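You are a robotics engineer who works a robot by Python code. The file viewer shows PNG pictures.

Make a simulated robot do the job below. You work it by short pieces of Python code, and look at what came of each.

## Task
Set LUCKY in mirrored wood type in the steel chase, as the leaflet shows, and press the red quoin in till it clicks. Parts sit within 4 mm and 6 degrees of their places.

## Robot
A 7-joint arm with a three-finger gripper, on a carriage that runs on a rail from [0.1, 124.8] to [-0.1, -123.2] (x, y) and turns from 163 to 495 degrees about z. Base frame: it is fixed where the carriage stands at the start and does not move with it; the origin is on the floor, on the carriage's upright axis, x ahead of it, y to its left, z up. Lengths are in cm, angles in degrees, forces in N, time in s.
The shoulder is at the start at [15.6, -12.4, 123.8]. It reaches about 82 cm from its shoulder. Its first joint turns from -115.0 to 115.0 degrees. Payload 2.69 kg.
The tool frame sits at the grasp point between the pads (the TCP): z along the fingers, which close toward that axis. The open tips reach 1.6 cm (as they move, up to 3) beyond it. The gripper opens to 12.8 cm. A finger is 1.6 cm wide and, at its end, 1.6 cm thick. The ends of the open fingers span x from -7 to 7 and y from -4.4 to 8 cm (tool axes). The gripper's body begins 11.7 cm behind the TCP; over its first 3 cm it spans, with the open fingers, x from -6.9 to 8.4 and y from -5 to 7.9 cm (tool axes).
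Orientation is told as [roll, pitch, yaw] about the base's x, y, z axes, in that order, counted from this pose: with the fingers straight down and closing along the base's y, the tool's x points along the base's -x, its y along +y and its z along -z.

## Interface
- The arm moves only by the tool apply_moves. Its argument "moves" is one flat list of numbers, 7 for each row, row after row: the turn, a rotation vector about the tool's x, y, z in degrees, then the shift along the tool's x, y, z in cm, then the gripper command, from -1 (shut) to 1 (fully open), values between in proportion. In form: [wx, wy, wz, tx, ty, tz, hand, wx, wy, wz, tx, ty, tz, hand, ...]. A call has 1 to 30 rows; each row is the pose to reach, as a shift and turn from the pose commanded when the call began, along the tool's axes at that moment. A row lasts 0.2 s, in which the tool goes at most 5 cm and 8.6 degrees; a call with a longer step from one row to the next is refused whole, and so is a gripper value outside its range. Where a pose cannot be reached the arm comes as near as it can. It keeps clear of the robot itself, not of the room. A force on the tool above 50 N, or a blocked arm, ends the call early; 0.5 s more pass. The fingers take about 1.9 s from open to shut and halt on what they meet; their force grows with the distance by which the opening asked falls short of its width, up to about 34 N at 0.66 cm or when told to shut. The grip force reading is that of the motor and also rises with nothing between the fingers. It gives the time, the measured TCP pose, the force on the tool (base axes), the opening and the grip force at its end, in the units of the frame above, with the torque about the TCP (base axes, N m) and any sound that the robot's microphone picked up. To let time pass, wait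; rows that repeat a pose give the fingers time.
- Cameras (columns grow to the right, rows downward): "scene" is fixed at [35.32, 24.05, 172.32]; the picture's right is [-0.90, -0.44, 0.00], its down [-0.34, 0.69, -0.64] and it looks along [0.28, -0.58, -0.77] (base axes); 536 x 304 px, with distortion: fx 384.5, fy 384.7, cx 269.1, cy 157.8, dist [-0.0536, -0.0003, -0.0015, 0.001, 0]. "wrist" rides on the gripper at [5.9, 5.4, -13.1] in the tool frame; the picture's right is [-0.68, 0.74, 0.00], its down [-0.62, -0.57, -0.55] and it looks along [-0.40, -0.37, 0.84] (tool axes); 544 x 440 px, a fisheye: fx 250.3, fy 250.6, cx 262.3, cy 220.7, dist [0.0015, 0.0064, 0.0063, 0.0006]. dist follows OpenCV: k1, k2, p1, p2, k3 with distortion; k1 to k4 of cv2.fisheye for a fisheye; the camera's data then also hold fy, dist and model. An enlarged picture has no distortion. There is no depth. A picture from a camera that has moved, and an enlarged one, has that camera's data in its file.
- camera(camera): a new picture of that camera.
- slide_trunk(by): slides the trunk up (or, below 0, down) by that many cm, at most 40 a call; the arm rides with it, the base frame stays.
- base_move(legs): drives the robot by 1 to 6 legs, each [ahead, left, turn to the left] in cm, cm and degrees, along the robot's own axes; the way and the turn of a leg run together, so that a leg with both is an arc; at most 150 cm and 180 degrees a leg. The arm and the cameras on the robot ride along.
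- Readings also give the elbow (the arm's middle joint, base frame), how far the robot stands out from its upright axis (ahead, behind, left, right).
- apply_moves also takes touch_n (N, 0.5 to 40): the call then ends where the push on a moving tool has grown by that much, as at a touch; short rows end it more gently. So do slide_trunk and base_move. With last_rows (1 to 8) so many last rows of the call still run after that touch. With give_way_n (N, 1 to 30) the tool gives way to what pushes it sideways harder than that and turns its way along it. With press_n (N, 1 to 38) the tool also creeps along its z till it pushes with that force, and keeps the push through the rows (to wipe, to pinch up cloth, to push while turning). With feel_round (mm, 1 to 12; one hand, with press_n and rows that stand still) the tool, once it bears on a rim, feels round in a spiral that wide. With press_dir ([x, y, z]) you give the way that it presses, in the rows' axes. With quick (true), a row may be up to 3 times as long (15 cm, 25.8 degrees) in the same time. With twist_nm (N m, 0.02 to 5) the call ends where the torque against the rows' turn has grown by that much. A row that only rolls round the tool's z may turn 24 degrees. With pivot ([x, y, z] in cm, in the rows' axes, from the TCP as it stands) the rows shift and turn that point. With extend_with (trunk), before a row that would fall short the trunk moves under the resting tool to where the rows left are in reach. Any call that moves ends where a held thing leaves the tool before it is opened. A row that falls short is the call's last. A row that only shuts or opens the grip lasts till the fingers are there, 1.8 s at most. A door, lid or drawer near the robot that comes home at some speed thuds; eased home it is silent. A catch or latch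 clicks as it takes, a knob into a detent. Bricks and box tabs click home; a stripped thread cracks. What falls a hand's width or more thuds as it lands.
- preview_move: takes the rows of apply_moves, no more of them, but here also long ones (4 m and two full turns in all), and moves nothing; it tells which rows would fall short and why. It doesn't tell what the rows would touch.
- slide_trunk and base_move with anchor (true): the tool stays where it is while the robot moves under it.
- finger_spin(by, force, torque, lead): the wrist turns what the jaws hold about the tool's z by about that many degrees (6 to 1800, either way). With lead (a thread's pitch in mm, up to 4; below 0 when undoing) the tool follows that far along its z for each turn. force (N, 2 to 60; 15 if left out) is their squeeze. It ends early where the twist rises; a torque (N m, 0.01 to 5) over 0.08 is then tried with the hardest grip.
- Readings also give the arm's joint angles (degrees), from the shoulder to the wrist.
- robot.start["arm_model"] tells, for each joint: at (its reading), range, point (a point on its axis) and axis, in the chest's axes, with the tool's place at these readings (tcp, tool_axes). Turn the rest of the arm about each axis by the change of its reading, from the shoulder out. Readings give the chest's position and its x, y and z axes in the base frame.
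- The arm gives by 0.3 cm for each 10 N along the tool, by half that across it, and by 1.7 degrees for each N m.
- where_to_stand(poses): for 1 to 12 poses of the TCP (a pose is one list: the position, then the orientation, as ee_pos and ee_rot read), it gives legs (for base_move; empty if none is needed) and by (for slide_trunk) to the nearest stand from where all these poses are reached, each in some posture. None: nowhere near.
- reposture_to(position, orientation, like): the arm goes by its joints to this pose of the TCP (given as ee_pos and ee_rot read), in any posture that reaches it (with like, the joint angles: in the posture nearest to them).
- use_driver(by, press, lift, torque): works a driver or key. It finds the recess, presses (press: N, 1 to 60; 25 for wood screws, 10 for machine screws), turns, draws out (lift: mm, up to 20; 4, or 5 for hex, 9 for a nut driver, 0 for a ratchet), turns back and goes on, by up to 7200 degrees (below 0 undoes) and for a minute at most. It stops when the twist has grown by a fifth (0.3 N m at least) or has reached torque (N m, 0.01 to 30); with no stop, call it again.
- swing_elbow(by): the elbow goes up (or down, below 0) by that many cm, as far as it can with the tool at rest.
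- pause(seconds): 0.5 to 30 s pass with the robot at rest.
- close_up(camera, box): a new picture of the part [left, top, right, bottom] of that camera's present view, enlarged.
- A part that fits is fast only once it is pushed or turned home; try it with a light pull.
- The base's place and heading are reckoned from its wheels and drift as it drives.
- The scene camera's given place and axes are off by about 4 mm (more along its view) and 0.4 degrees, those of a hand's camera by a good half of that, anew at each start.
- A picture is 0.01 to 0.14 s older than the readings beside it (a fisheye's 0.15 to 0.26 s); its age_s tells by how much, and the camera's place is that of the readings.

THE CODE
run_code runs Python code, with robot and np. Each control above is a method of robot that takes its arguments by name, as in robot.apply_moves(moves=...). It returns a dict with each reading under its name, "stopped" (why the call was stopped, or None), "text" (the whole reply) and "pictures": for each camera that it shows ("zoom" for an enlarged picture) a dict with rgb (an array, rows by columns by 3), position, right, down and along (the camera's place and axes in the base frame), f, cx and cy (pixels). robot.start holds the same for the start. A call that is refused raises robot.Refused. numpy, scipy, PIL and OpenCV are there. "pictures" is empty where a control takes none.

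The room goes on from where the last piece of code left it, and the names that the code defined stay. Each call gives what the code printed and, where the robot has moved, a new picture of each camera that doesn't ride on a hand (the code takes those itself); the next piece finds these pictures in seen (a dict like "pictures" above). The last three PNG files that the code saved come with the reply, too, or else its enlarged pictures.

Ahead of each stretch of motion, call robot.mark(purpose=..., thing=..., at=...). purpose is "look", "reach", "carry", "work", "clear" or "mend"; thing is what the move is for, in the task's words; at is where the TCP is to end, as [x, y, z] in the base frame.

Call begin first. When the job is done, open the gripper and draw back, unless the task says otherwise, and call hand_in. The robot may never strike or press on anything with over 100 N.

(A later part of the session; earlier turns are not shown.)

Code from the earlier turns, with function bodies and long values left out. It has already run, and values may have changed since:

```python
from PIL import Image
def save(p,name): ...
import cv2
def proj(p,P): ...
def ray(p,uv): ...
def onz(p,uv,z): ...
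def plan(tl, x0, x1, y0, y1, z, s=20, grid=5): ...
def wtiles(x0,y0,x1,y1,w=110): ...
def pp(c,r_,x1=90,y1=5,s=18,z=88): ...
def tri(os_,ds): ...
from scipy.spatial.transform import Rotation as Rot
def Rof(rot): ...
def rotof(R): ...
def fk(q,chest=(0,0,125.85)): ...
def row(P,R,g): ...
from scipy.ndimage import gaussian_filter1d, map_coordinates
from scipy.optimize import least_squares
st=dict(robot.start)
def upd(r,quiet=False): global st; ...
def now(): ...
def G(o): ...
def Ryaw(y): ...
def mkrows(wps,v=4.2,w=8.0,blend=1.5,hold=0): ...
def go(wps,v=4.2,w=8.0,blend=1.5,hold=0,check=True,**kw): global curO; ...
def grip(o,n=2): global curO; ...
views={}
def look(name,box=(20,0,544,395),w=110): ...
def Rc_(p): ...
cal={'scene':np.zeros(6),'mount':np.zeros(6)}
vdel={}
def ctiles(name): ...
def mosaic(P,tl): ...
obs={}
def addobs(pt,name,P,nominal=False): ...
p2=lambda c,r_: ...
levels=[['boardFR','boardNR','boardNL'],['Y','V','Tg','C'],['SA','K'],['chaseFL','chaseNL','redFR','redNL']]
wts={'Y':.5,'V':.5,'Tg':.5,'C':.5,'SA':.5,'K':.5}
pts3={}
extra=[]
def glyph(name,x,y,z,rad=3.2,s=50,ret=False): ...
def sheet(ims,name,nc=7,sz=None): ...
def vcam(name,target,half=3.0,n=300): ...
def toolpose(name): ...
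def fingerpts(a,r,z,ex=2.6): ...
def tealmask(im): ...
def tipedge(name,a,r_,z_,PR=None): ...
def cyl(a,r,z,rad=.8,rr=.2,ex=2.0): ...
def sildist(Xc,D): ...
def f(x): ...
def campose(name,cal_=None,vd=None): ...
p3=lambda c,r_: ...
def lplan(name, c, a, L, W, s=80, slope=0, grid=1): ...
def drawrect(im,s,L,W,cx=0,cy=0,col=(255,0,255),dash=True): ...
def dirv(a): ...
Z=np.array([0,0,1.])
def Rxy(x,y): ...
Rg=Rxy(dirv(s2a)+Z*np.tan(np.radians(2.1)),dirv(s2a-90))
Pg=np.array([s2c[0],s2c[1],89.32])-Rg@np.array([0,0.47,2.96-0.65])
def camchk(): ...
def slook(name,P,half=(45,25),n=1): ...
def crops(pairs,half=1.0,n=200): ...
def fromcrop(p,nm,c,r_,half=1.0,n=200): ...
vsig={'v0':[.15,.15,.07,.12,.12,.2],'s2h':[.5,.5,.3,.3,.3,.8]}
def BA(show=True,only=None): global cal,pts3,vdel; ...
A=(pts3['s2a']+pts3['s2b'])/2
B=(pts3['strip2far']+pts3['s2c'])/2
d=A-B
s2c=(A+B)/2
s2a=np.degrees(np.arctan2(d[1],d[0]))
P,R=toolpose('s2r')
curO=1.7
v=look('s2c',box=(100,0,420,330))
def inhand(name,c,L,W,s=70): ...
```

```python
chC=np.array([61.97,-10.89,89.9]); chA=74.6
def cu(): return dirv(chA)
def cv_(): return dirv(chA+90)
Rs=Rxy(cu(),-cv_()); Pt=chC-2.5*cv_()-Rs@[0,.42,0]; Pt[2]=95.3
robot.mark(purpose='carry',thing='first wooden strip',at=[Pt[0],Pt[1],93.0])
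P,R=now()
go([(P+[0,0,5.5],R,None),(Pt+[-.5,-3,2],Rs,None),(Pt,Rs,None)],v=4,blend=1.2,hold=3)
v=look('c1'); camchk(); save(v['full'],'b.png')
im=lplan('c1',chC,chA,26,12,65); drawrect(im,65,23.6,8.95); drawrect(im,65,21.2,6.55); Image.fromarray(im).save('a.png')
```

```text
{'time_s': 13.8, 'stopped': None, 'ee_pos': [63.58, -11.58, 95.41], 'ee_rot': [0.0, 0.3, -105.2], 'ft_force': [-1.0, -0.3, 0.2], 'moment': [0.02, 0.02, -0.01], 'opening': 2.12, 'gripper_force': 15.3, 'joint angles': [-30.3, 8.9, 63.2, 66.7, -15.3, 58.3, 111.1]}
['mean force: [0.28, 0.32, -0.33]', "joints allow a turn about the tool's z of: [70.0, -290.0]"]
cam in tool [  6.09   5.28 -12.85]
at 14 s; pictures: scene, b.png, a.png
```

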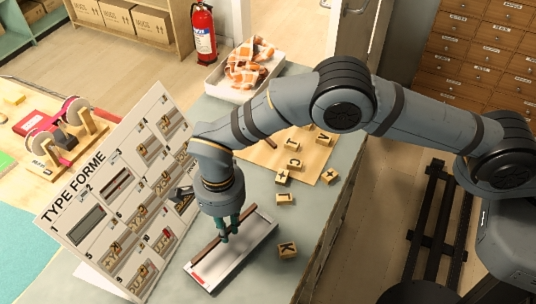

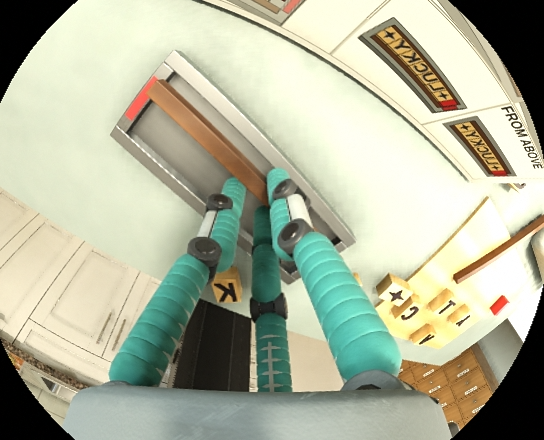

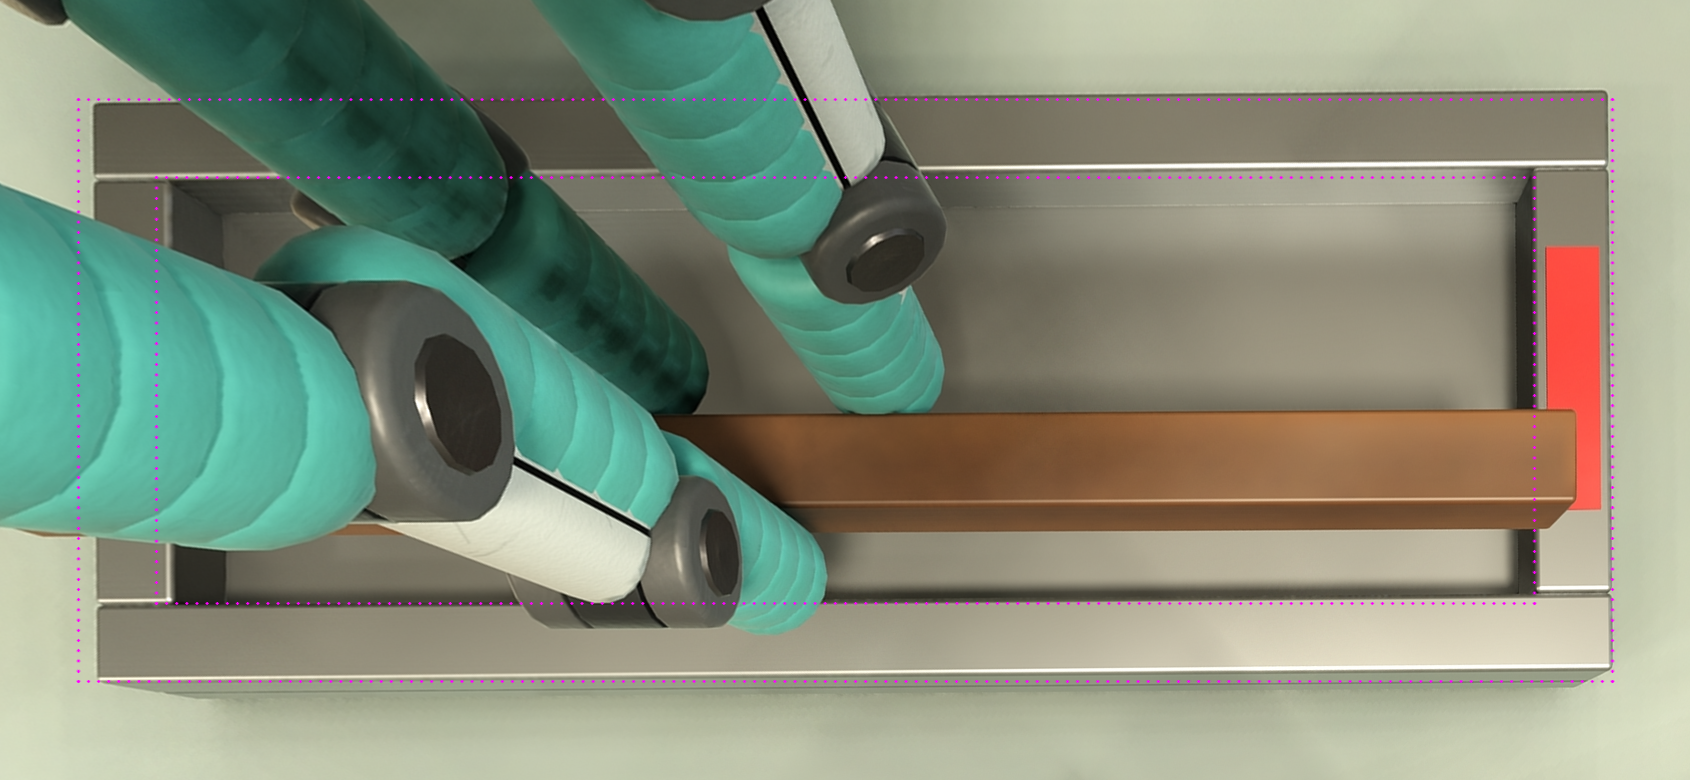

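```python
def Tm(P,R): T=np.eye(4); T[:3,:3]=R; T[:3,3]=P; return T
inv=np.linalg.inv
log=[]; Tc=np.eye(4); Tb=Tm([27.76,-82.09,113.05],Rof([0,0,.2])); log.append((Tc,Tb))
VT=lambda n:Tm(views[n]['P'],views[n]['R'])
Tc=Tc@inv(Tb)@Tm([60,-73.5,99],Ryaw(-82)); log.append((Tc,VT('s2h')))
Tc=Tc@inv(VT('s2h'))@Tm(Pg,Rg); log.append((Tc,VT('s2r')))
Tc=Tc@Tm([.2,-.22,-.33],np.eye(3)); log.append((Tc,VT('s2c')))
Tc=Tc@inv(VT('s2c'))@Tm(Pt,Rs); log.append((Tc,VT('c1')))
def fitcmd(show=False):
    T0=log[-1][1]
    def mk(x): return Tm(T0[:3,3]+x[:3],Rot.from_rotvec(np.radians(x[3:])).as_matrix()@T0[:3,:3])
    def f(x):
        B=mk(x)@inv(log[-1][0]); return np.concatenate([np.r_[((B@c)[:3,3]-m[:3,3])/.1,np.degrees(Rot.from_matrix((B@c)[:3,:3]@m[:3,:3].T).as_rotvec())/.2] for c,m in log[-8:]])
    s_=least_squares(f,np.zeros(6))
    if show: print((s_.fun.reshape(-1,6)*[.1,.1,.1,.2,.2,.2]).round(2))
    return mk(s_.x)
fitcmd(True)
def lp(c0,a,L,W,s):
    c0=np.array(c0,float); return lambda c,r_: c0+dirv(a)*(c/s-L/2)+dirv(a+90)*(W/2-r_/s)
q=lp(chC,chA,26,12,65); p4=lambda c,r_:pp(c,r_,72,4,60,89)
for p,a,b in [('chaseFL',(1612,670),(258,169)),('chaseNL',(1608,90),(118,686)),('chaseFR',(97,682),(1612,540)),('chaseNR',(93,103),(1475,1054)),
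              ('redNL',(1599,247),(167,546)),('redNR',(1546,247),(213,559)),('redFL',(1601,509),(230,312)),('redFR',None,(277,325))]:
    if a: addobs(p,'c1',q(*a))
    addobs(p,'scene',p4(*b),True)
levels[3]=['chaseFL','chaseNL','chaseFR','chaseNR']; levels.append(['redNL','redNR','redFL','redFR'])
ims=[]
for g in ('C','Tg','Y','V'):
    P_,im=glyph('c1',*pts3[g]); addobs(g,'c1',P_); ims.append(cv2.resize(im,(200,200)))
BA(only=levels[3]+levels[4]+['C','K','SA','boardNR','qFR','s2a','s2b','s2c','strip2far'])
sheet(ims+crops([(p,'c1') for p in levels[3]]),'b.png',8)
sheet([drawrect(inhand('c1',[0,.42,2.2],24,3),70,20.8,1.2),drawrect(inhand('c1',[0,.42,3.6],24,3),70,20.8,1.2),drawrect(inhand('s2c',[0,.42,3.6],24,3),70,20.8,1.2)],'a.png',1)
P,R=toolpose('c1'); slook('scene4',[P+R@[x,.4,2.2] for x in (-9,-3,3,9)])
sheet([drawrect(lplan('scene4',P+R@[0,.42,2.2],np.degrees(np.arctan2(R[1,0],R[0,0])),24,5,70),70,20.8,1.2)],'c.png',1)
```

```text
[[-0.02 -0.05 -0.07  0.04 -0.05 -0.02]
 [-0.07 -0.05 -0.1  -0.13 -0.27 -0.12]
 [ 0.01  0.1  -0.03  0.02  0.15  0.16]
 [-0.02 -0.08  0.15  0.02  0.15  0.26]
 [ 0.1   0.07  0.05 -0.27  0.23  0.06]]
scene [ 0.1  -0.13  0.18  0.4  -0.15 -0.12]
mount [-0.   -0.01 -0.01 -0.03 -0.07  0.01] [0.05 0.06 0.08 0.09 0.08 0.07]
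c1 [-0.   -0.01  0.   -0.06 -0.02 -0.11]
s2h [-0.46 -0.06  0.07  0.11 -0.    0.69]
s2r [ 0.02  0.02 -0.05  0.    0.02 -0.04]
v0 [-0.02 -0.01  0.04 -0.08  0.01  0.06]
C [ 58.64 -39.99  90.79] [0.08 0.08 0.11]
K [ 50.07 -15.69  90.17] [0.09 0.09 0.11]
SA [ 48.61 -40.63  90.17] [0.08 0.08 0.11]
boardNR [ 51.39 -68.2   88.46] [0.09 0.08 0.11]
chaseFL [69.29 -0.71 89.97] [0.09 0.1  0.12]
chaseFR [ 63.25 -23.15  89.98] [0.08 0.09 0.12]
chaseNL [60.73  1.59 89.98] [0.1  0.11 0.12]
chaseNR [ 54.7  -20.83  89.98] [0.09 0.09 0.12]
qFR [ 70.7  -66.64  90.68] [0.09 0.08 0.14]
redFL [66.88 -0.23 90.  ] [0.09 0.1  0.12]
redFR [66.7  -1.02 90.  ] [0.11 0.11 0.12]
redNL [63.01  0.82 90.  ] [0.09 0.1  0.12]
redNR [6.28e+01 4.00e-02 9.00e+01] [0.09 0.1  0.12]
s2a [ 59.96 -63.85  89.99] [0.08 0.08 0.14]
s2b [ 58.87 -64.    89.96] [0.09 0.08 0.14]
s2c [ 61.92 -84.51  89.2 ] [0.16 0.25 0.22]
strip2far [ 63.   -84.35  89.2 ] [0.17 0.25 0.22]
rms 0.79 [(('Tg', 'v0'), np.float64(3.7))]
at 14 s; pictures: b.png, a.png, c.png
```

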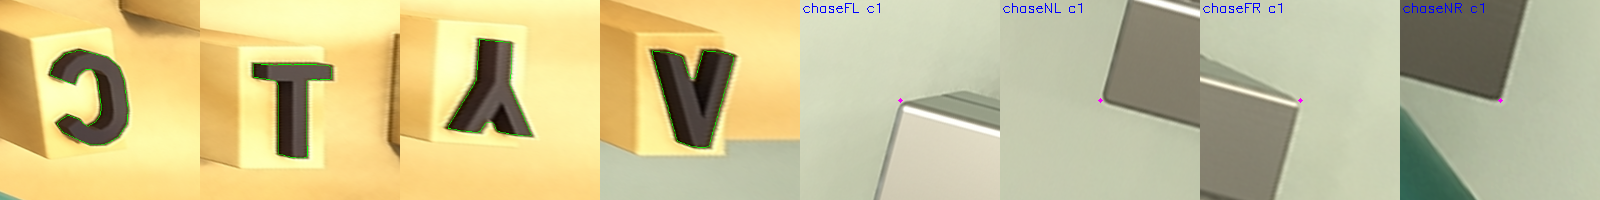

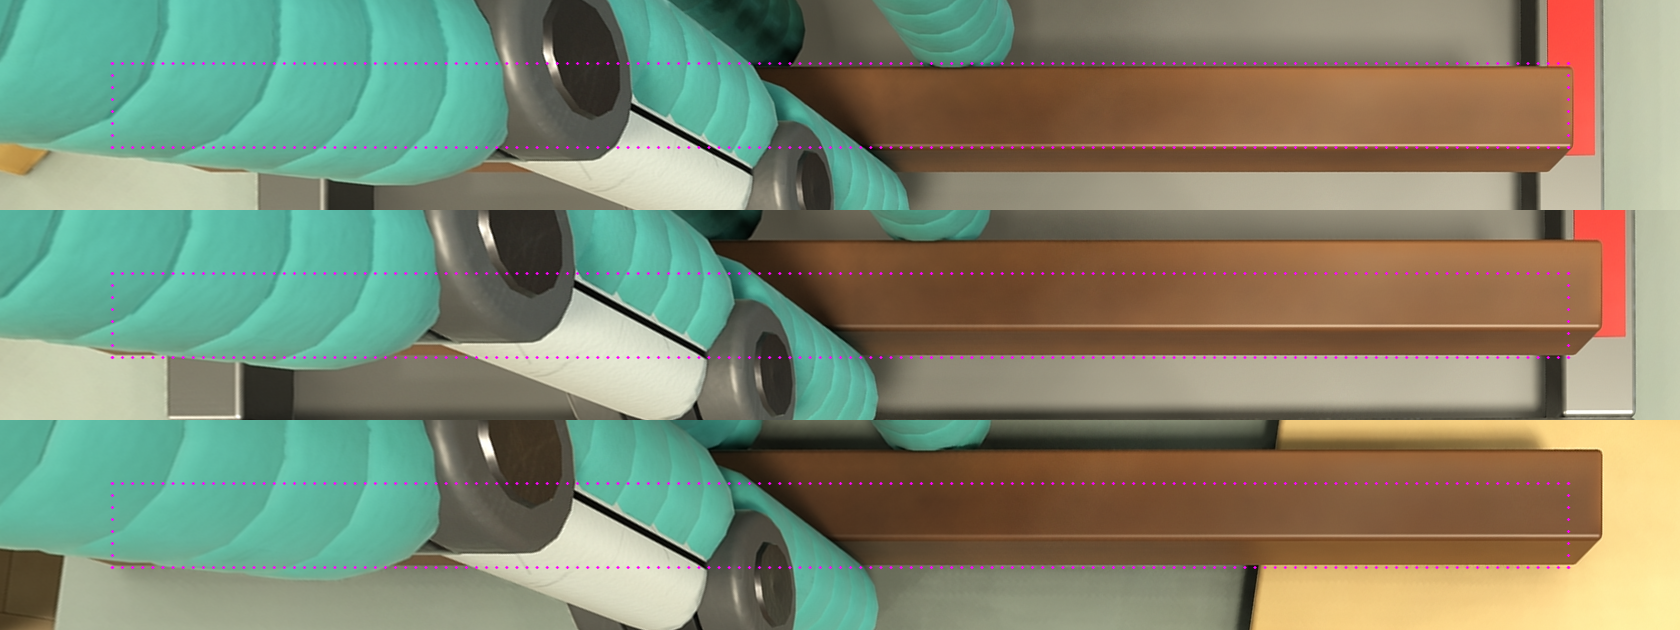

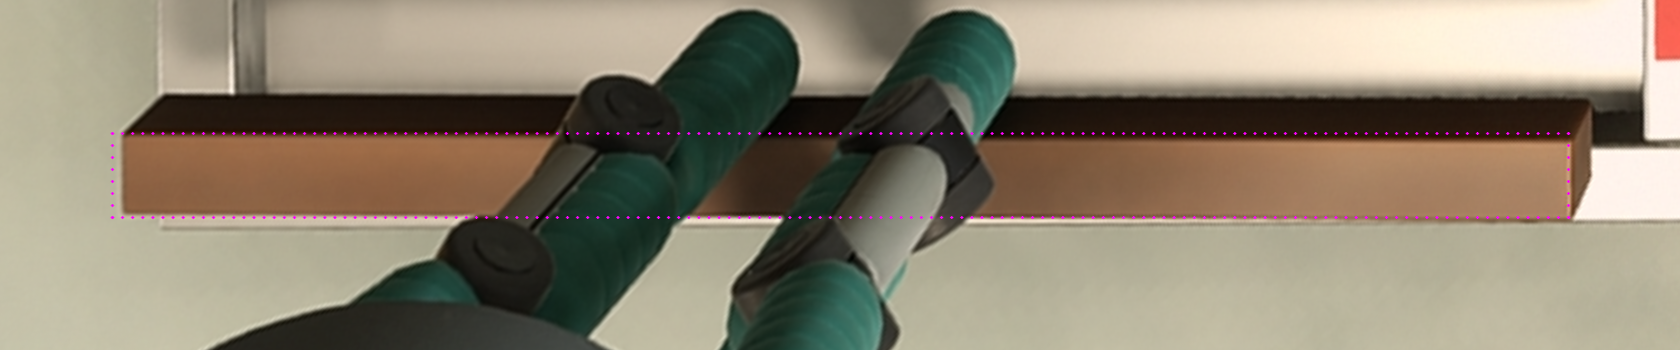

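```python
def cmdpose(): T=fitcmd(); return T[:3,3],T[:3,:3]
_now=now
def send(rows,check=True,quiet=False,**kw):
    global log
    flat=[float(x) for r_ in rows for x in r_]
    if check:
        t=robot.preview_move(moves=flat)['text']
        if 'every row is in reach' not in t: raise Exception(t)
    r=upd(robot.apply_moves(moves=flat,**kw),quiet)
    if r['stopped'] or any(k in kw for k in ('press_n','give_way_n')): log=[(np.eye(4),Tm(*_now()))]
    else: log.append((log[-1][0]@Tm(rows[-1][3:6],Rot.from_rotvec(np.radians(rows[-1][:3])).as_matrix()),Tm(*_now())))
    return r
def go(wps,v=4.2,w=8.0,blend=1.5,hold=0,base=None,**kw):
    global curO,now
    b=cmdpose() if base is None else base
    now=lambda:b
    try: rows,o=mkrows(wps,v,w,blend,hold)
    finally: now=_now
    assert len(rows)<=30,len(rows)
    r=send(rows,**kw); curO=o
    return r
def chasefit():
    global chC,chA
    X=np.array([pts3[p] for p in ('chaseFL','chaseNL','chaseFR','chaseNR')]); chC=X.mean(0)+[0,0,.02]; d=X[0]+X[1]-X[2]-X[3]; chA=np.degrees(np.arctan2(d[1],d[0])); print(chC,chA)
chasefit()
Rs=Rxy(cu(),-cv_()); sh=np.array([.1,.43,3.42])
Pt=chC-2.55*cv_()+0.3*Z-Rs@sh
go([(Pt,Rs,None)],v=1.5,hold=3)
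v=look('c2',box=(60,0,420,330))
def ends(name,zs,s=130,L=4.2,W=10.4):
    ims=[]
    for sg in (-1,1):
        im=lplan(name,chC+sg*10.4*cu()+Z*zs,chA,L,W,s); drawrect(im,s,23.26,8.88,cx=-sg*10.4); drawrect(im,s,20.88,6.5,cx=-sg*10.4); ims.append(im)
    return ims
slook('scene5',[chC+cu()*x for x in (-10,0,10)])
sheet(ends('c2',0,100)+ends('scene5',0,100),'a.png',4)
P,R=toolpose('c2')
def inch(X): d=np.array(X)-chC; return np.array([d@cu(),d@cv_(),d[2]]).round(3)
print([inch(P+R@[x,1.01,3.42]) for x in (-10.26,10.47)])
```

```text
[ 61.99131041 -10.77429893  89.99520245] 74.94568547095793
{'time_s': 15.1, 'stopped': None, 'ee_pos': [64.01, -11.37, 93.54], 'ee_rot': [0.0, 0.3, -105.2], 'ft_force': [0.5, 0.5, -0.1], 'moment': [-0.05, -0.01, -0.04], 'opening': 2.12, 'gripper_force': 15.1, 'joint angles': [-30.1, 8.6, 66.3, 64.3, -15.1, 57.6, 111.4]}
['mean force: [0.06, 0.26, -0.28]', "joints allow a turn about the tool's z of: [70.0, -290.0]"]
[array([-10.295,  -3.088,   0.071]), array([10.434, -3.141,  0.18 ])]
at 15 s; pictures: scene, a.png
```

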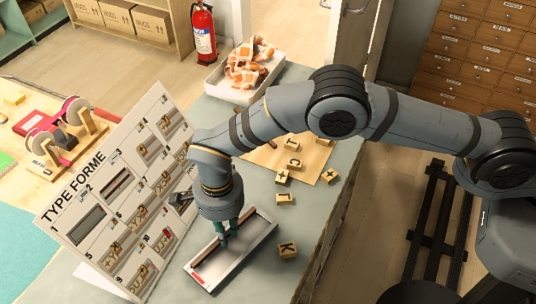

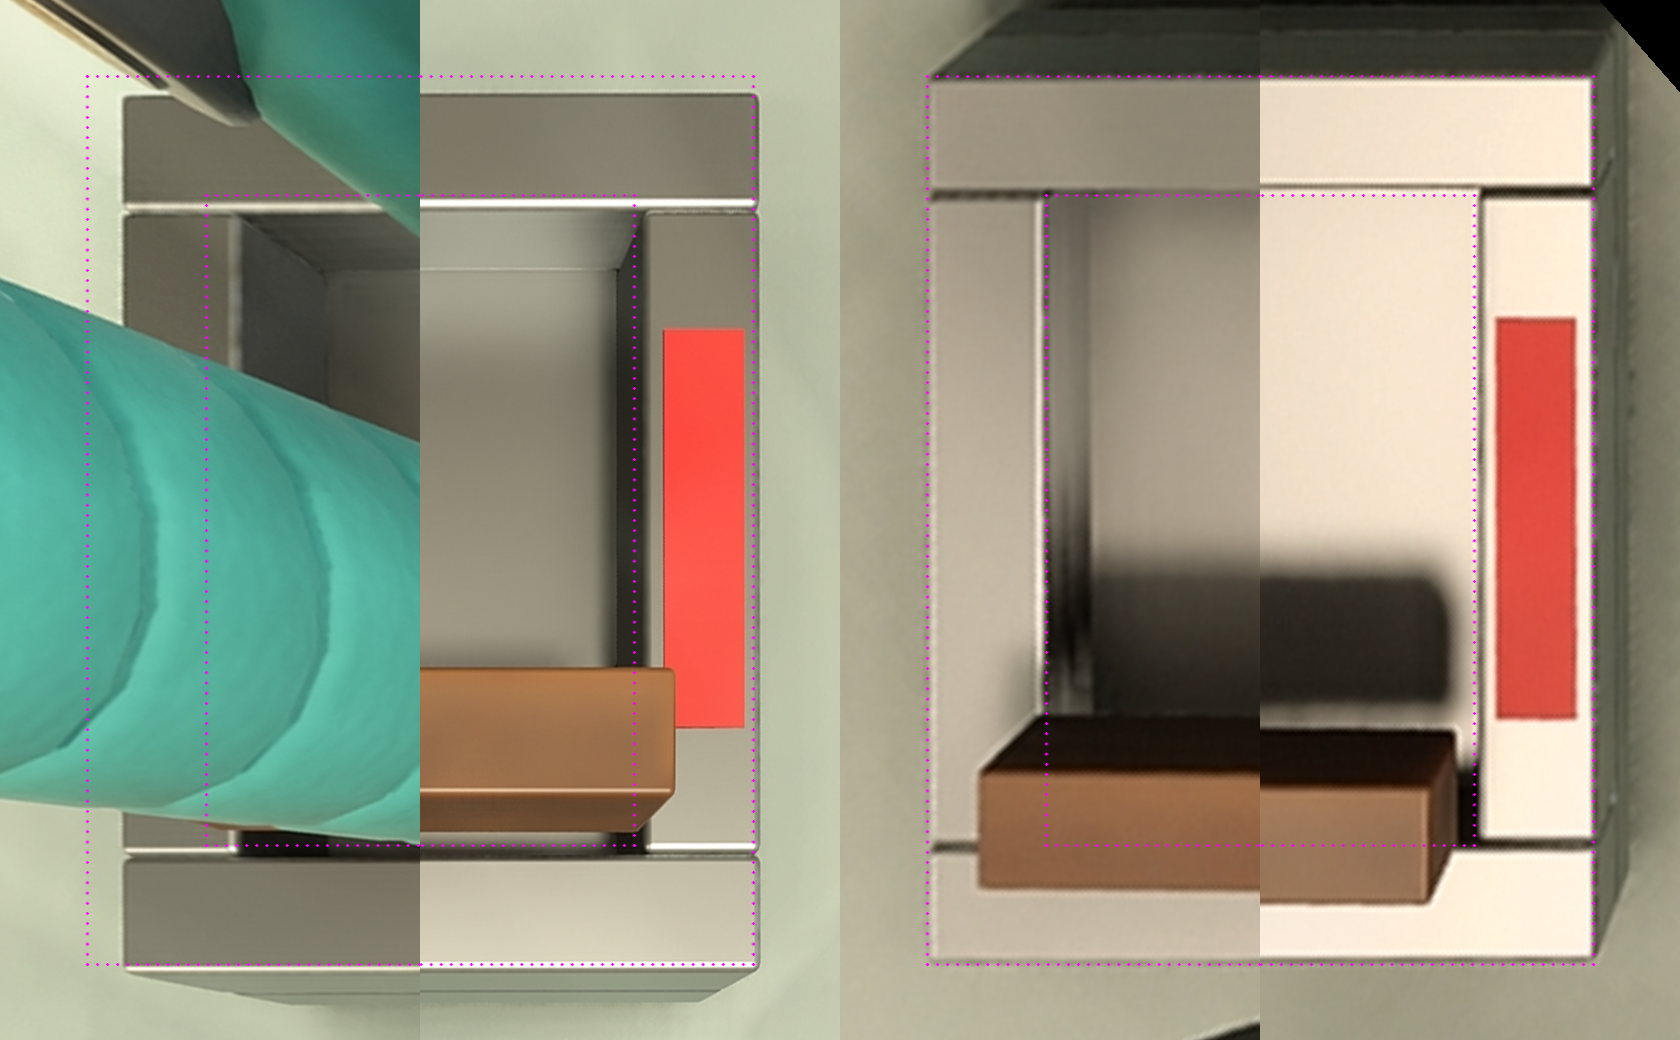

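```python
def edgepts(name,A,B,nrm,fn,seg=0.6,rng=0.5,thr=1.0,s=80):
    # edge from A to B; fn(profile rgb) should fall along nrm
    A=np.array(A);B=np.array(B); L=np.linalg.norm(B-A); n=max(1,int(L/seg)); m=16
    t=(np.arange(n*m)+.5)/(n*m); d=np.arange(-int(rng*s)-6,int(rng*s)+7)/s
    im=mosaic(A+t[:,None,None]*(B-A)+d[None,:,None]*nrm,ctiles(name)); bad=(tealmask(im)&(im[...,2]>im[...,0]))|(im.sum(-1)==0); out=[]
    for i in range(n):
        pr=im[i*m:(i+1)*m].astype(float).mean(0); g=fn(pr); k=6+np.argmax(g[6:-6])
        if g[k]<thr or k in (6,len(g)-7) or bad[i*m:(i+1)*m,max(0,k-12):k+13].any(): continue
        dk=0.5*(g[k-1]-g[k+1])/(g[k-1]-2*g[k]+g[k+1])
        out.append(A+(i+.5)/n*(B-A)+(d[k]+dk/s)*nrm)
    if not out: return np.zeros((0,3))
    o,R=campose(name); D=(np.array(out)-o)@R; return D/np.linalg.norm(D,axis=1,keepdims=True)
gd=lambda x,s=1.5:gaussian_filter1d(x,s,order=1,axis=0,mode='nearest')
def f_ch(pr):
    c=np.clip((pr[:,0]-pr[:,1])/(pr[:,0]+pr[:,1]+10)*400,-8,10); return np.maximum(-gd(c,2.0),0)
def f_red(pr): return -gd(pr[:,0]-pr[:,1])
def rectedges(c,a,L,W,mg=.15):
    e1=dirv(a); e2=dirv(a+90); c=np.array(c,float)
    return [(c+e1*L/2-e2*(W/2-mg),c+e1*L/2+e2*(W/2-mg),e1),(c-e1*L/2-e2*(W/2-mg),c-e1*L/2+e2*(W/2-mg),-e1),(c+e2*W/2-e1*(L/2-mg),c+e2*W/2+e1*(L/2-mg),e2),(c-e2*W/2-e1*(L/2-mg),c-e2*W/2+e1*(L/2-mg),-e2)]
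def eres(name,E,vd=None):
    o,R=campose(name,None,vd); out=[]
    for (A,B,nrm),D in E:
        d=D@R.T; X=o+d*((A[2]-o[2])/d[:,2:3]); out.append((X-A)@nrm)
    return out
chOff=np.zeros(8)
def chedges(name,rng):
    ed=rectedges(chC,chA,23.26,8.88)+rectedges(chC+11.05*cu()+.01*Z,chA,.8,4.0)
    ed=[(A+n*o,B+n*o,n) for (A,B,n),o in zip(ed,chOff)]
    return [(e,edgepts(name,*e,f_ch if i<4 else f_red,rng=rng,thr=(.8 if i<4 else 8) if i else 1e9)) for i,e in enumerate(ed)]
for n in ('c1','scene5','scene'):
    E=chedges(n,.3); print(n,[(len(x),np.median(x).round(3),x.std().round(3)) for x in eres(n,E) if len(x)])
E=chedges('c1',.3); chOff=np.array([np.median(x) if len(x) else 0 for x in eres('c1',E)])
def loc(name,show=True):
    V=views[name]; Pc,Rc=V.get('cmd',(V['P'],V['R']))
    x0=np.r_[Pc-V['P'],np.degrees(Rot.from_matrix(Rc@V['R'].T).as_rotvec())]*0.7; vdel[name]=x0.copy()
    for rng in (.5,.15):
        E=chedges(name,rng)
        s_=least_squares(lambda x:np.r_[np.concatenate(eres(name,E,{name:x}))/.025,(x-x0)/[.2,.2,.15,.15,.15,.3]],vdel[name],loss='cauchy' if rng<.2 else 'soft_l1'); vdel[name]=s_.x
    P,R=toolpose(name)
    if show: print('loc',name,s_.x.round(2),'cmd',(x0/.7).round(2),[(len(x),float(np.median(x).round(3)),float(x.std().round(3))) for x in eres(name,E) if len(x)],'tcp',inch(P),rotof(R).round(2))
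    return P,R
views['c2']['cmd']=cmdpose()
P,R=loc('c2'); print([inch(P+R@[x,1.01,3.42]) for x in (-10.26,10.47)])
sheet(ends('c2',0,100),'a.png',4)
```

```text
c1 [(5, np.float64(-0.03), np.float64(0.013)), (21, np.float64(-0.016), np.float64(0.007)), (38, np.float64(-0.004), np.float64(0.007)), (6, np.float64(0.001), np.float64(0.0)), (4, np.float64(0.014), np.float64(0.0)), (1, np.float64(0.04), np.float64(0.0)), (1, np.float64(-0.012), np.float64(0.0))]
scene5 [(38, np.float64(0.074), np.float64(0.018)), (16, np.float64(0.003), np.float64(0.005)), (6, np.float64(0.016), np.float64(0.002)), (6, np.float64(0.001), np.float64(0.001)), (1, np.float64(0.033), np.float64(0.0)), (1, np.float64(-0.0), np.float64(0.0))]
scene [(38, np.float64(0.068), np.float64(0.014)), (26, np.float64(0.003), np.float64(0.004)), (6, np.float64(0.018), np.float64(0.003)), (6, np.float64(-0.003), np.float64(0.001)), (1, np.float64(0.027), np.float64(0.0)), (1, np.float64(-0.002), np.float64(0.0))]
loc c2 [-0.08 -0.11  0.17 -0.11  0.07 -0.01] cmd [ 0.01 -0.04  0.13 -0.31  0.08  0.14] [(5, -0.003, 0.004), (21, -0.001, 0.008), (36, 0.001, 0.005), (6, -0.001, 0.0), (6, 0.0, 0.044), (1, 0.005, 0.0), (1, -0.012, 0.0)] tcp [-0.181 -2.054  3.713] [-4.0000e-02  1.8000e-01 -1.0521e+02]
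[array([-10.433,  -3.034,   0.261]), array([10.296, -3.089,  0.324])]
at 15 s; pictures: a.png
```

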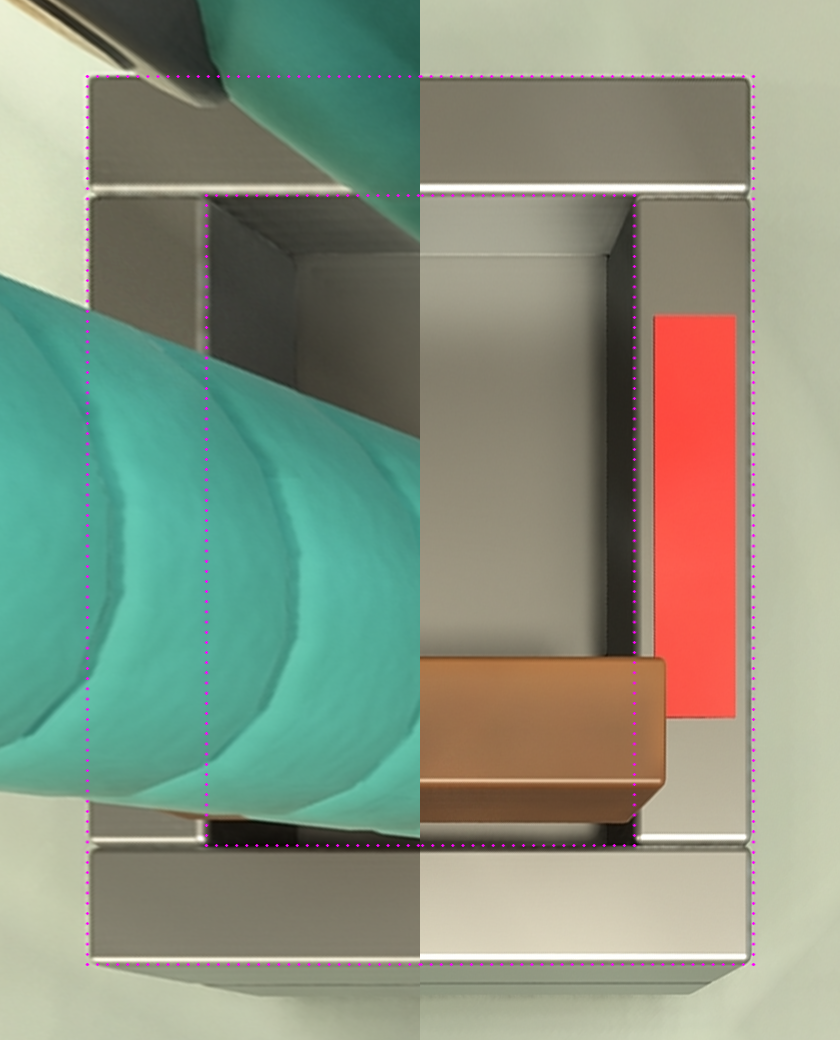

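```python
def cpt(u,v,z): return chC+u*cu()+v*cv_()+z*Z
def look(name,box=(20,0,544,395),w=110):
    p=robot.camera(camera='wrist')['pictures']['wrist']; vdel.pop(name,None)
    views[name]={'full':p,'tiles':wtiles(*box,w=w),'P':now()[0],'R':now()[1],'open':st['opening'],'q':st['joint angles'],'cmd':cmdpose()}
    V=views[name]; Pc,Rc=V['cmd']; vdel[name]=np.r_[Pc-V['P'],np.degrees(Rot.from_matrix(Rc@V['R'].T).as_rotvec())]*0.7
    return views[name]
b=toolpose('c2')
go([(cpt(-.11,-2.12,3.55),Rs,None),(cpt(-.11,-2.15,3.25),Rs,None),(cpt(-.11,-2.24,3.08),Rs,None)],v=.3,blend=0,hold=3,base=b,touch_n=4)
v=look('c3',box=(60,0,420,330)); P,R=loc('c3'); print([inch(P+R@[x,1.01,3.42]) for x in (-10.26,10.47)])
slook('scene5',[chC+cu()*x for x in (-10,0,10)])
sheet([i[500:] for i in ends('c3',0,100)+ends('scene5',0,100)],'a.png',4)
```

```text
{'time_s': 16.7, 'stopped': None, 'ee_pos': [64.19, -11.29, 93.03], 'ee_rot': [-0.1, -0.2, -104.9], 'ft_force': [-1.6, 0.6, 0.0], 'moment': [-0.01, 0.09, -0.06], 'opening': 2.12, 'gripper_force': 15.2, 'joint angles': [-29.7, 7.9, 68.2, 61.5, -16.0, 59.3, 111.1]}
['mean force: [-2.5, 0.5, -0.16]', "joints allow a turn about the tool's z of: [70.0, -290.0]"]
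loc c3 [-0.07 -0.15  0.11 -0.04 -0.04 -0.02] cmd [ 0.02 -0.09  0.01 -0.03 -0.13 -0.  ] [(4, -0.008, 0.016), (22, -0.001, 0.005), (33, 0.001, 0.015), (6, -0.0, 0.001), (6, 0.002, 0.002), (1, 0.014, 0.0), (1, -0.018, 0.0)] tcp [-0.091 -2.225  3.144] [-5.0000e-02 -2.3000e-01 -1.0492e+02]
[array([-10.362,  -3.255,  -0.235]), array([10.368, -3.208, -0.319])]
at 17 s; pictures: scene, a.png
```

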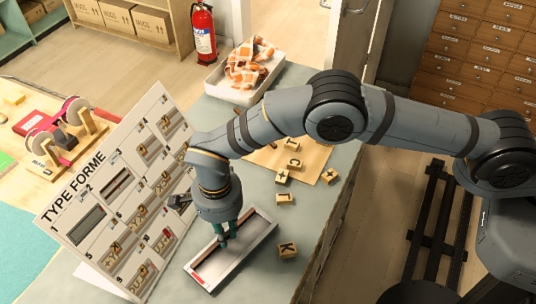

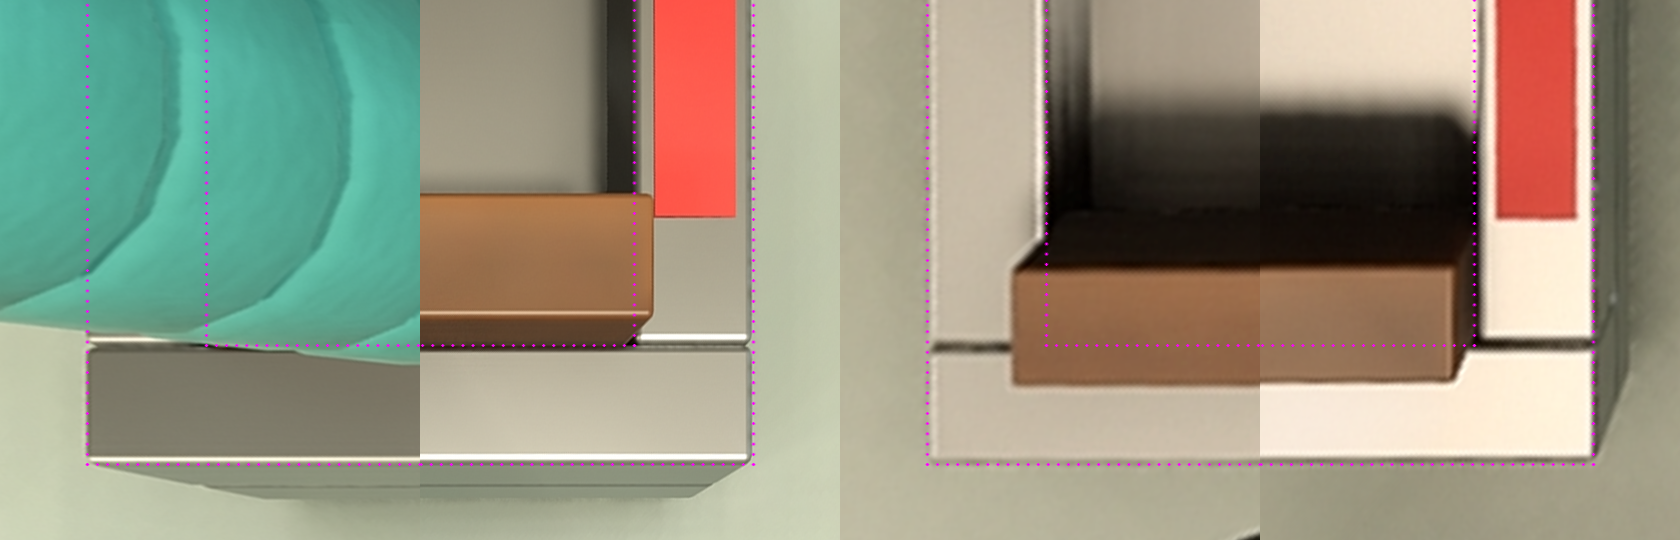

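```python
robot.mark(purpose='clear',thing='first wooden strip',at=list(now()[0]))
send([[0,0,0,0,0,.07,G(2.6)]]*4,check=False); curO=2.6
v=look('c4',box=(60,0,420,330)); P,R=loc('c4')
slook('scene5',[chC+cu()*x for x in (-10,0,10)])
sheet([i[500:] for i in ends('c4',0,100)+ends('scene5',0,100)],'a.png',4)
print(pts3['strip1far'])
s1c=np.array([75.6,-48.5,89.67]); s1a=-25.8
sheet([drawrect(lplan(n,s1c,s1a,24,3.5,70),70,20.75,1.17) for n in ('scene','v0','c1')],'b.png',1)
```

```text
{'time_s': 17.9, 'stopped': None, 'ee_pos': [64.38, -11.41, 92.95], 'ee_rot': [-0.1, -0.1, -104.9], 'ft_force': [-1.4, 0.4, 0.3], 'moment': [0.02, 0.02, 0.02], 'opening': 2.6, 'gripper_force': 0.1, 'joint angles': [-29.6, 7.9, 68.4, 61.1, -16.0, 59.4, 110.9]}
['mean force: [-1.54, 0.69, 0.79]', "joints allow a turn about the tool's z of: [70.0, -290.0]"]
loc c4 [-0.17 -0.05  0.15 -0.1  -0.08 -0.03] cmd [-0.14  0.02  0.02 -0.12 -0.09 -0.02] [(5, -0.005, 0.008), (22, -0.001, 0.005), (30, 0.002, 0.005), (6, 0.001, 0.001), (6, 0.002, 0.001), (1, 0.014, 0.0), (1, -0.015, 0.0)] tcp [-0.089 -2.325  3.103] [  -0.     -0.18 -104.93]
[ 84.64496493 -53.25564794  89.79050593]
at 18 s; pictures: scene, a.png, b.png
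```

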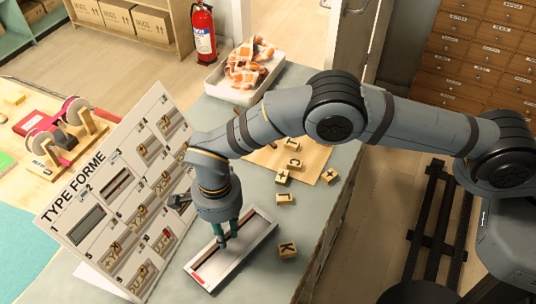

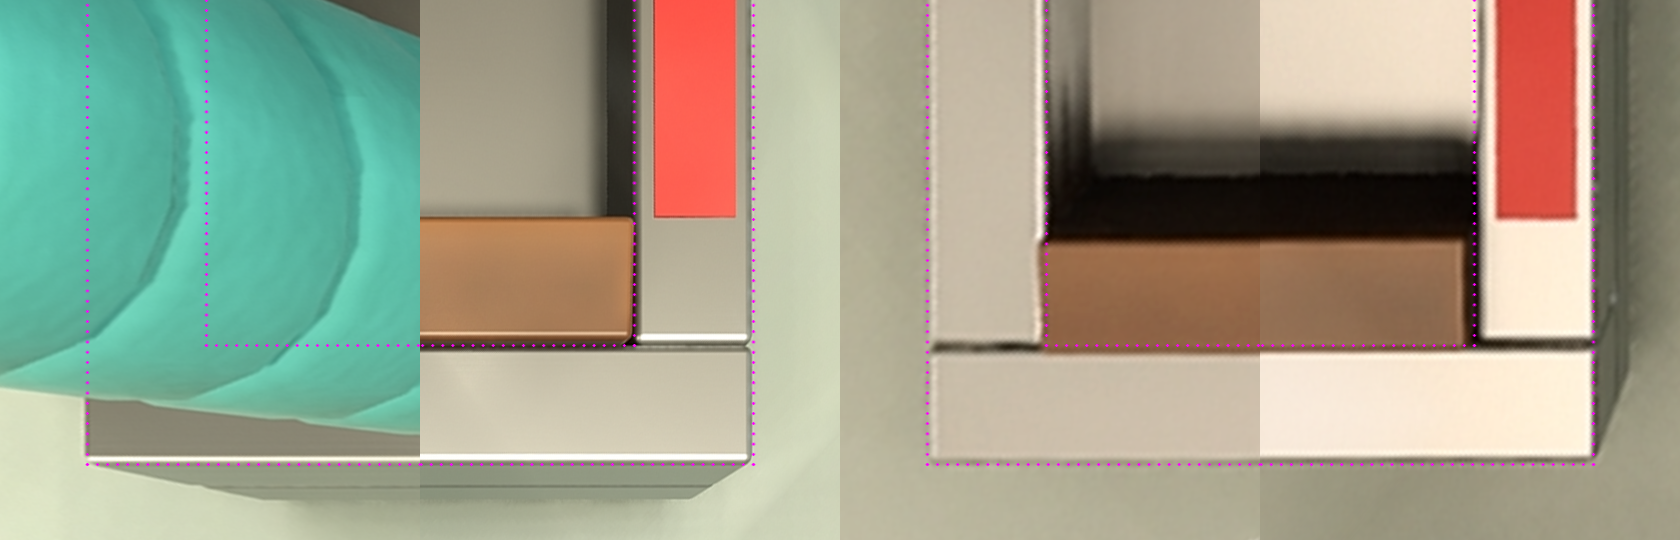

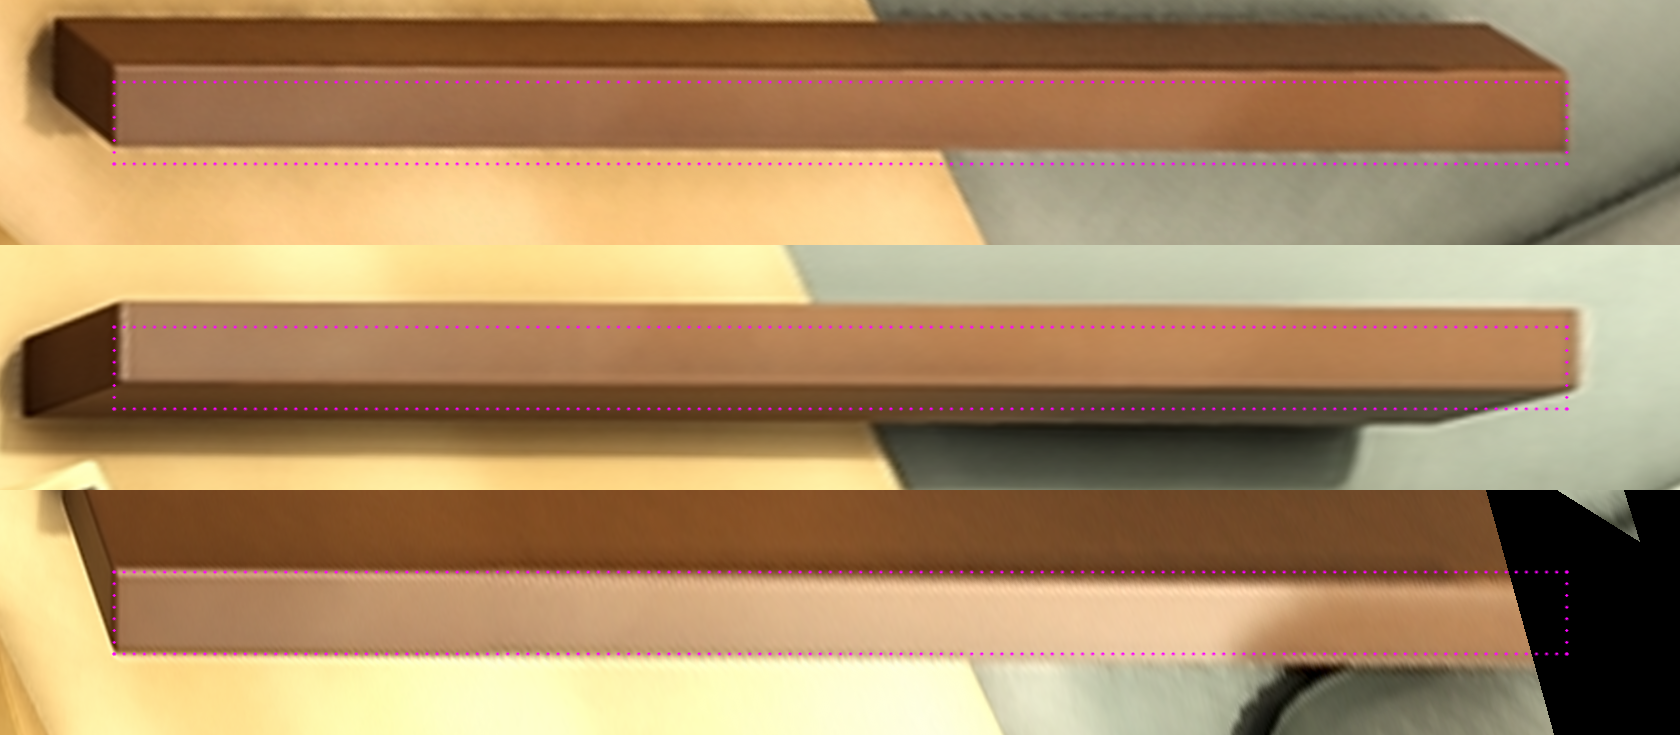

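```python
s1c=np.array([75.69,-48.21,89.79]); s1a=-25.95
Rg=Rxy(dirv(s1a),dirv(s1a-90)); print(rotof(Rg),Rg[:,2])
```

```text
[  0.     0.   154.05] [ 0. -0. -1.]
at 18 s; pictures: none, as the robot has not moved
```

```python
Rg=Rxy(dirv(s1a+180),dirv(s1a+90)); Pg=s1c-Rg@np.array([-4.5,.45,2.98-.7]); print(Pg,rotof(Rg))
robot.mark(purpose='reach',thing='second wooden strip',at=list(Pg))
P,R=cmdpose()
go([(P+.3*cv_()+.15*Z,R,3.0),(P+.5*cv_()+4*Z,R,3.2),(Pg+[-.8,2,5],Rg,3.6),(Pg+[0,0,2.6],Rg,3.6)],blend=.8,hold=3)
v=look('s1h',box=(40,0,500,380)); save(v['full'],'b.png')
slook('scene5',[chC+cu()*x for x in (-10,0,10)])
sheet([drawrect(lplan('s1h',s1c,s1a+180,24,5,70),70,20.75,1.17),drawrect(lplan('scene5',cpt(0,-2.65,.1),chA,24,5,70),70,20.75,1.17)],'a.png',1)
```

```text
[ 71.44679287 -46.64548946  92.07      ] [  0.     0.   -25.95]
{'time_s': 21.6, 'stopped': None, 'ee_pos': [71.45, -46.77, 94.7], 'ee_rot': [-0.3, 0.1, -26.0], 'ft_force': [0.3, -0.3, -0.1], 'moment': [0.0, 0.01, -0.02], 'opening': 3.46, 'gripper_force': 0.0, 'joint angles': [6.5, 2.6, 72.6, 46.6, -20.0, 71.7, -2.7]}
['mean force: [0.1, 0.09, -0.02]', "joints allow a turn about the tool's z of: [190.0, -170.0]"]
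at 22 s; pictures: scene, b.png, a.png
```

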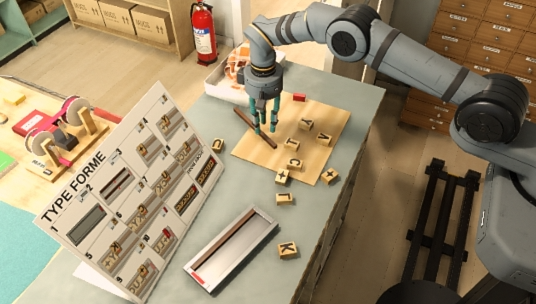

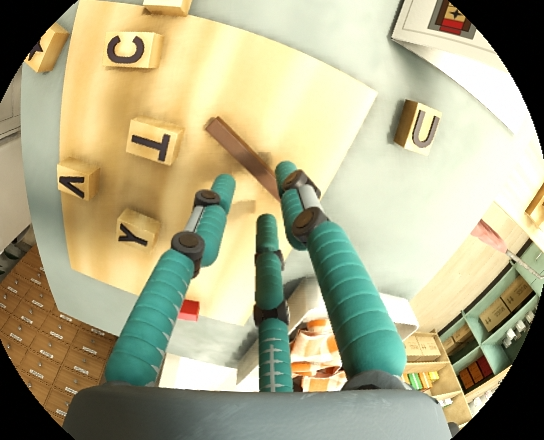

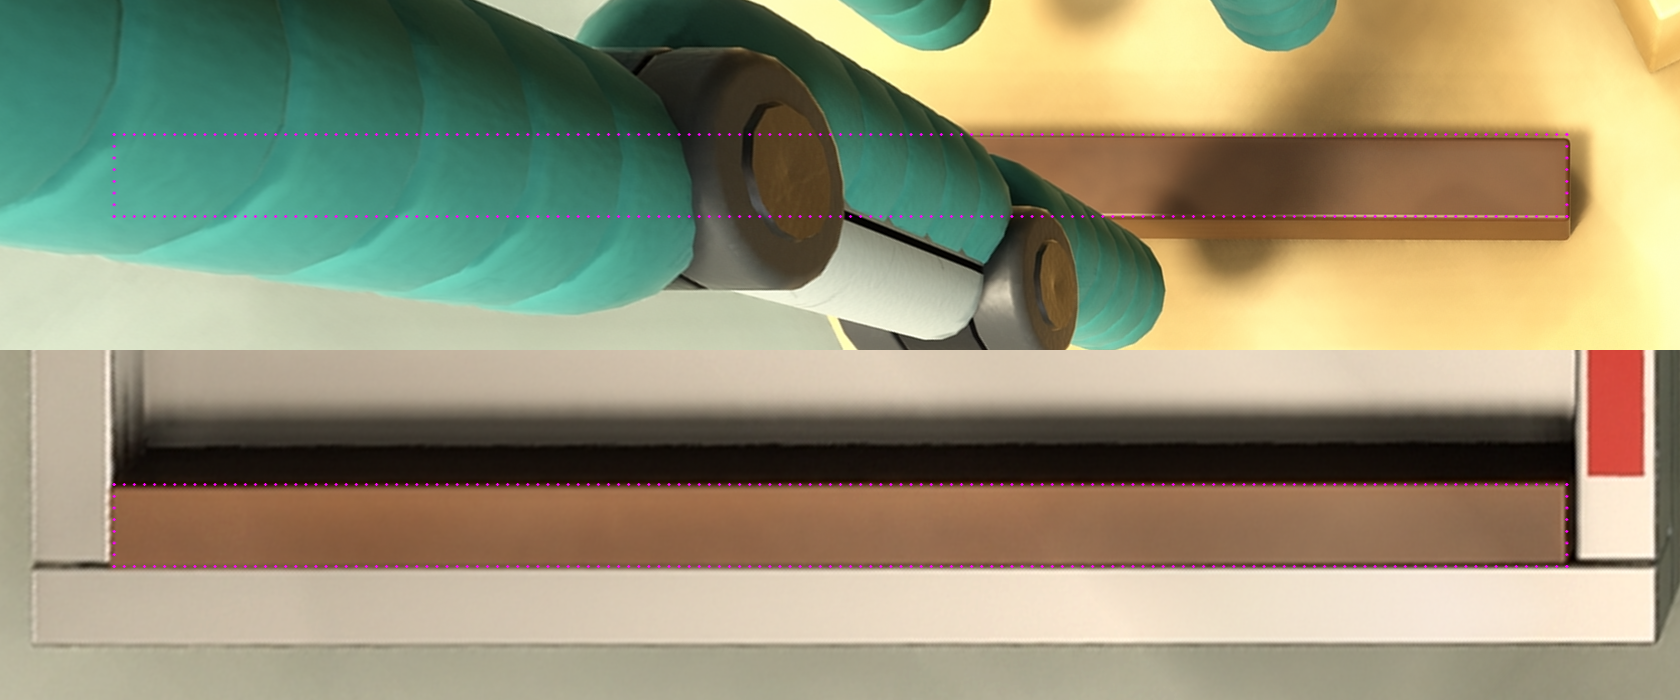

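```python
views['s1h']['tiles']+=wtiles(0,0,130,110)+wtiles(420,0,544,200)
ims=[]
for g in ('C','Tg','Y','V'):
    P_,im=glyph('s1h',*pts3[g]); addobs(g,'s1h',P_); ims.append(im)
wts['U']=.5
for n in ('s1h','scene'):
    P_,im=glyph(n,81.4,-36.5,90.17); addobs('U',n,P_); ims.append(im)
obs.pop(('Tg','v0')); levels[2].append('U')
BA(only=['C','Tg','Y','V','U','K','SA','chaseFL','boardNR']); sheet(ims,'a.png',6,(200,200))
go([(Pg,Rg,3.2)],v=1.5,hold=1)
send([[0,0,0,0,0,0,G(1.65)]]*3,check=False); curO=1.65
v=look('s1c',box=(100,0,420,380))
sheet([drawrect(inhand('s1c',[-4.5,.43,2.25],24,4),70,20.75,1.17)],'b.png',1)
```

```text
scene [ 0.01 -0.15  0.19  0.39 -0.11 -0.13]
mount [ 0.   -0.02 -0.02 -0.04 -0.05  0.01] [0.05 0.06 0.08 0.08 0.08 0.06]
c1 [ 0.01 -0.01 -0.02 -0.   -0.01 -0.1 ]
s1h [-0.02  0.03  0.05 -0.05 -0.04  0.  ]
s2h [-0.47 -0.05  0.04 -0.03 -0.06  0.68]
s2r [ 0.02  0.   -0.07 -0.01  0.01 -0.04]
v0 [-0.01 -0.06  0.02 -0.06  0.02  0.05]
C [ 58.67 -40.01  90.76] [0.06 0.06 0.1 ]
K [ 50.1  -15.69  90.15] [0.08 0.08 0.11]
SA [ 48.64 -40.64  90.15] [0.07 0.07 0.11]
Tg [ 62.72 -46.25  90.73] [0.06 0.06 0.1 ]
U [ 81.92 -36.97  90.15] [0.08 0.07 0.11]
V [ 54.99 -52.27  90.73] [0.07 0.07 0.1 ]
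Y [ 61.74 -55.92  90.74] [0.06 0.07 0.1 ]
boardNR [ 51.41 -68.21  88.45] [0.08 0.08 0.11]
chaseFL [69.32 -0.7  89.96] [0.08 0.09 0.11]
rms 0.77 [(('Tg', 'c1'), np.float64(3.9))]
{'time_s': 22.8, 'stopped': None, 'ee_pos': [71.52, -46.66, 92.08], 'ee_rot': [-0.3, 0.2, -26.0], 'ft_force': [0.0, -0.2, 0.0], 'moment': [-0.02, -0.01, -0.02], 'opening': 3.19, 'gripper_force': 0.1, 'joint angles': [6.5, 2.5, 76.8, 43.9, -19.5, 70.0, -2.0]}
["joints allow a turn about the tool's z of: [190.0, -170.0]"]
{'time_s': 24.0, 'stopped': None, 'ee_pos': [71.53, -46.66, 92.08], 'ee_rot': [-0.3, 0.2, -26.0], 'ft_force': [-0.1, -0.9, 0.8], 'moment': [0.01, 0.01, 0.02], 'opening': 2.12, 'gripper_force': 17.4, 'joint angles': [6.5, 2.5, 76.8, 43.8, -19.5, 70.0, -2.1]}
['mean force: [0.21, -0.03, 0.06]', "joints allow a turn about the tool's z of: [190.0, -170.0]"]
at 24 s; pictures: scene, a.png, b.png
```

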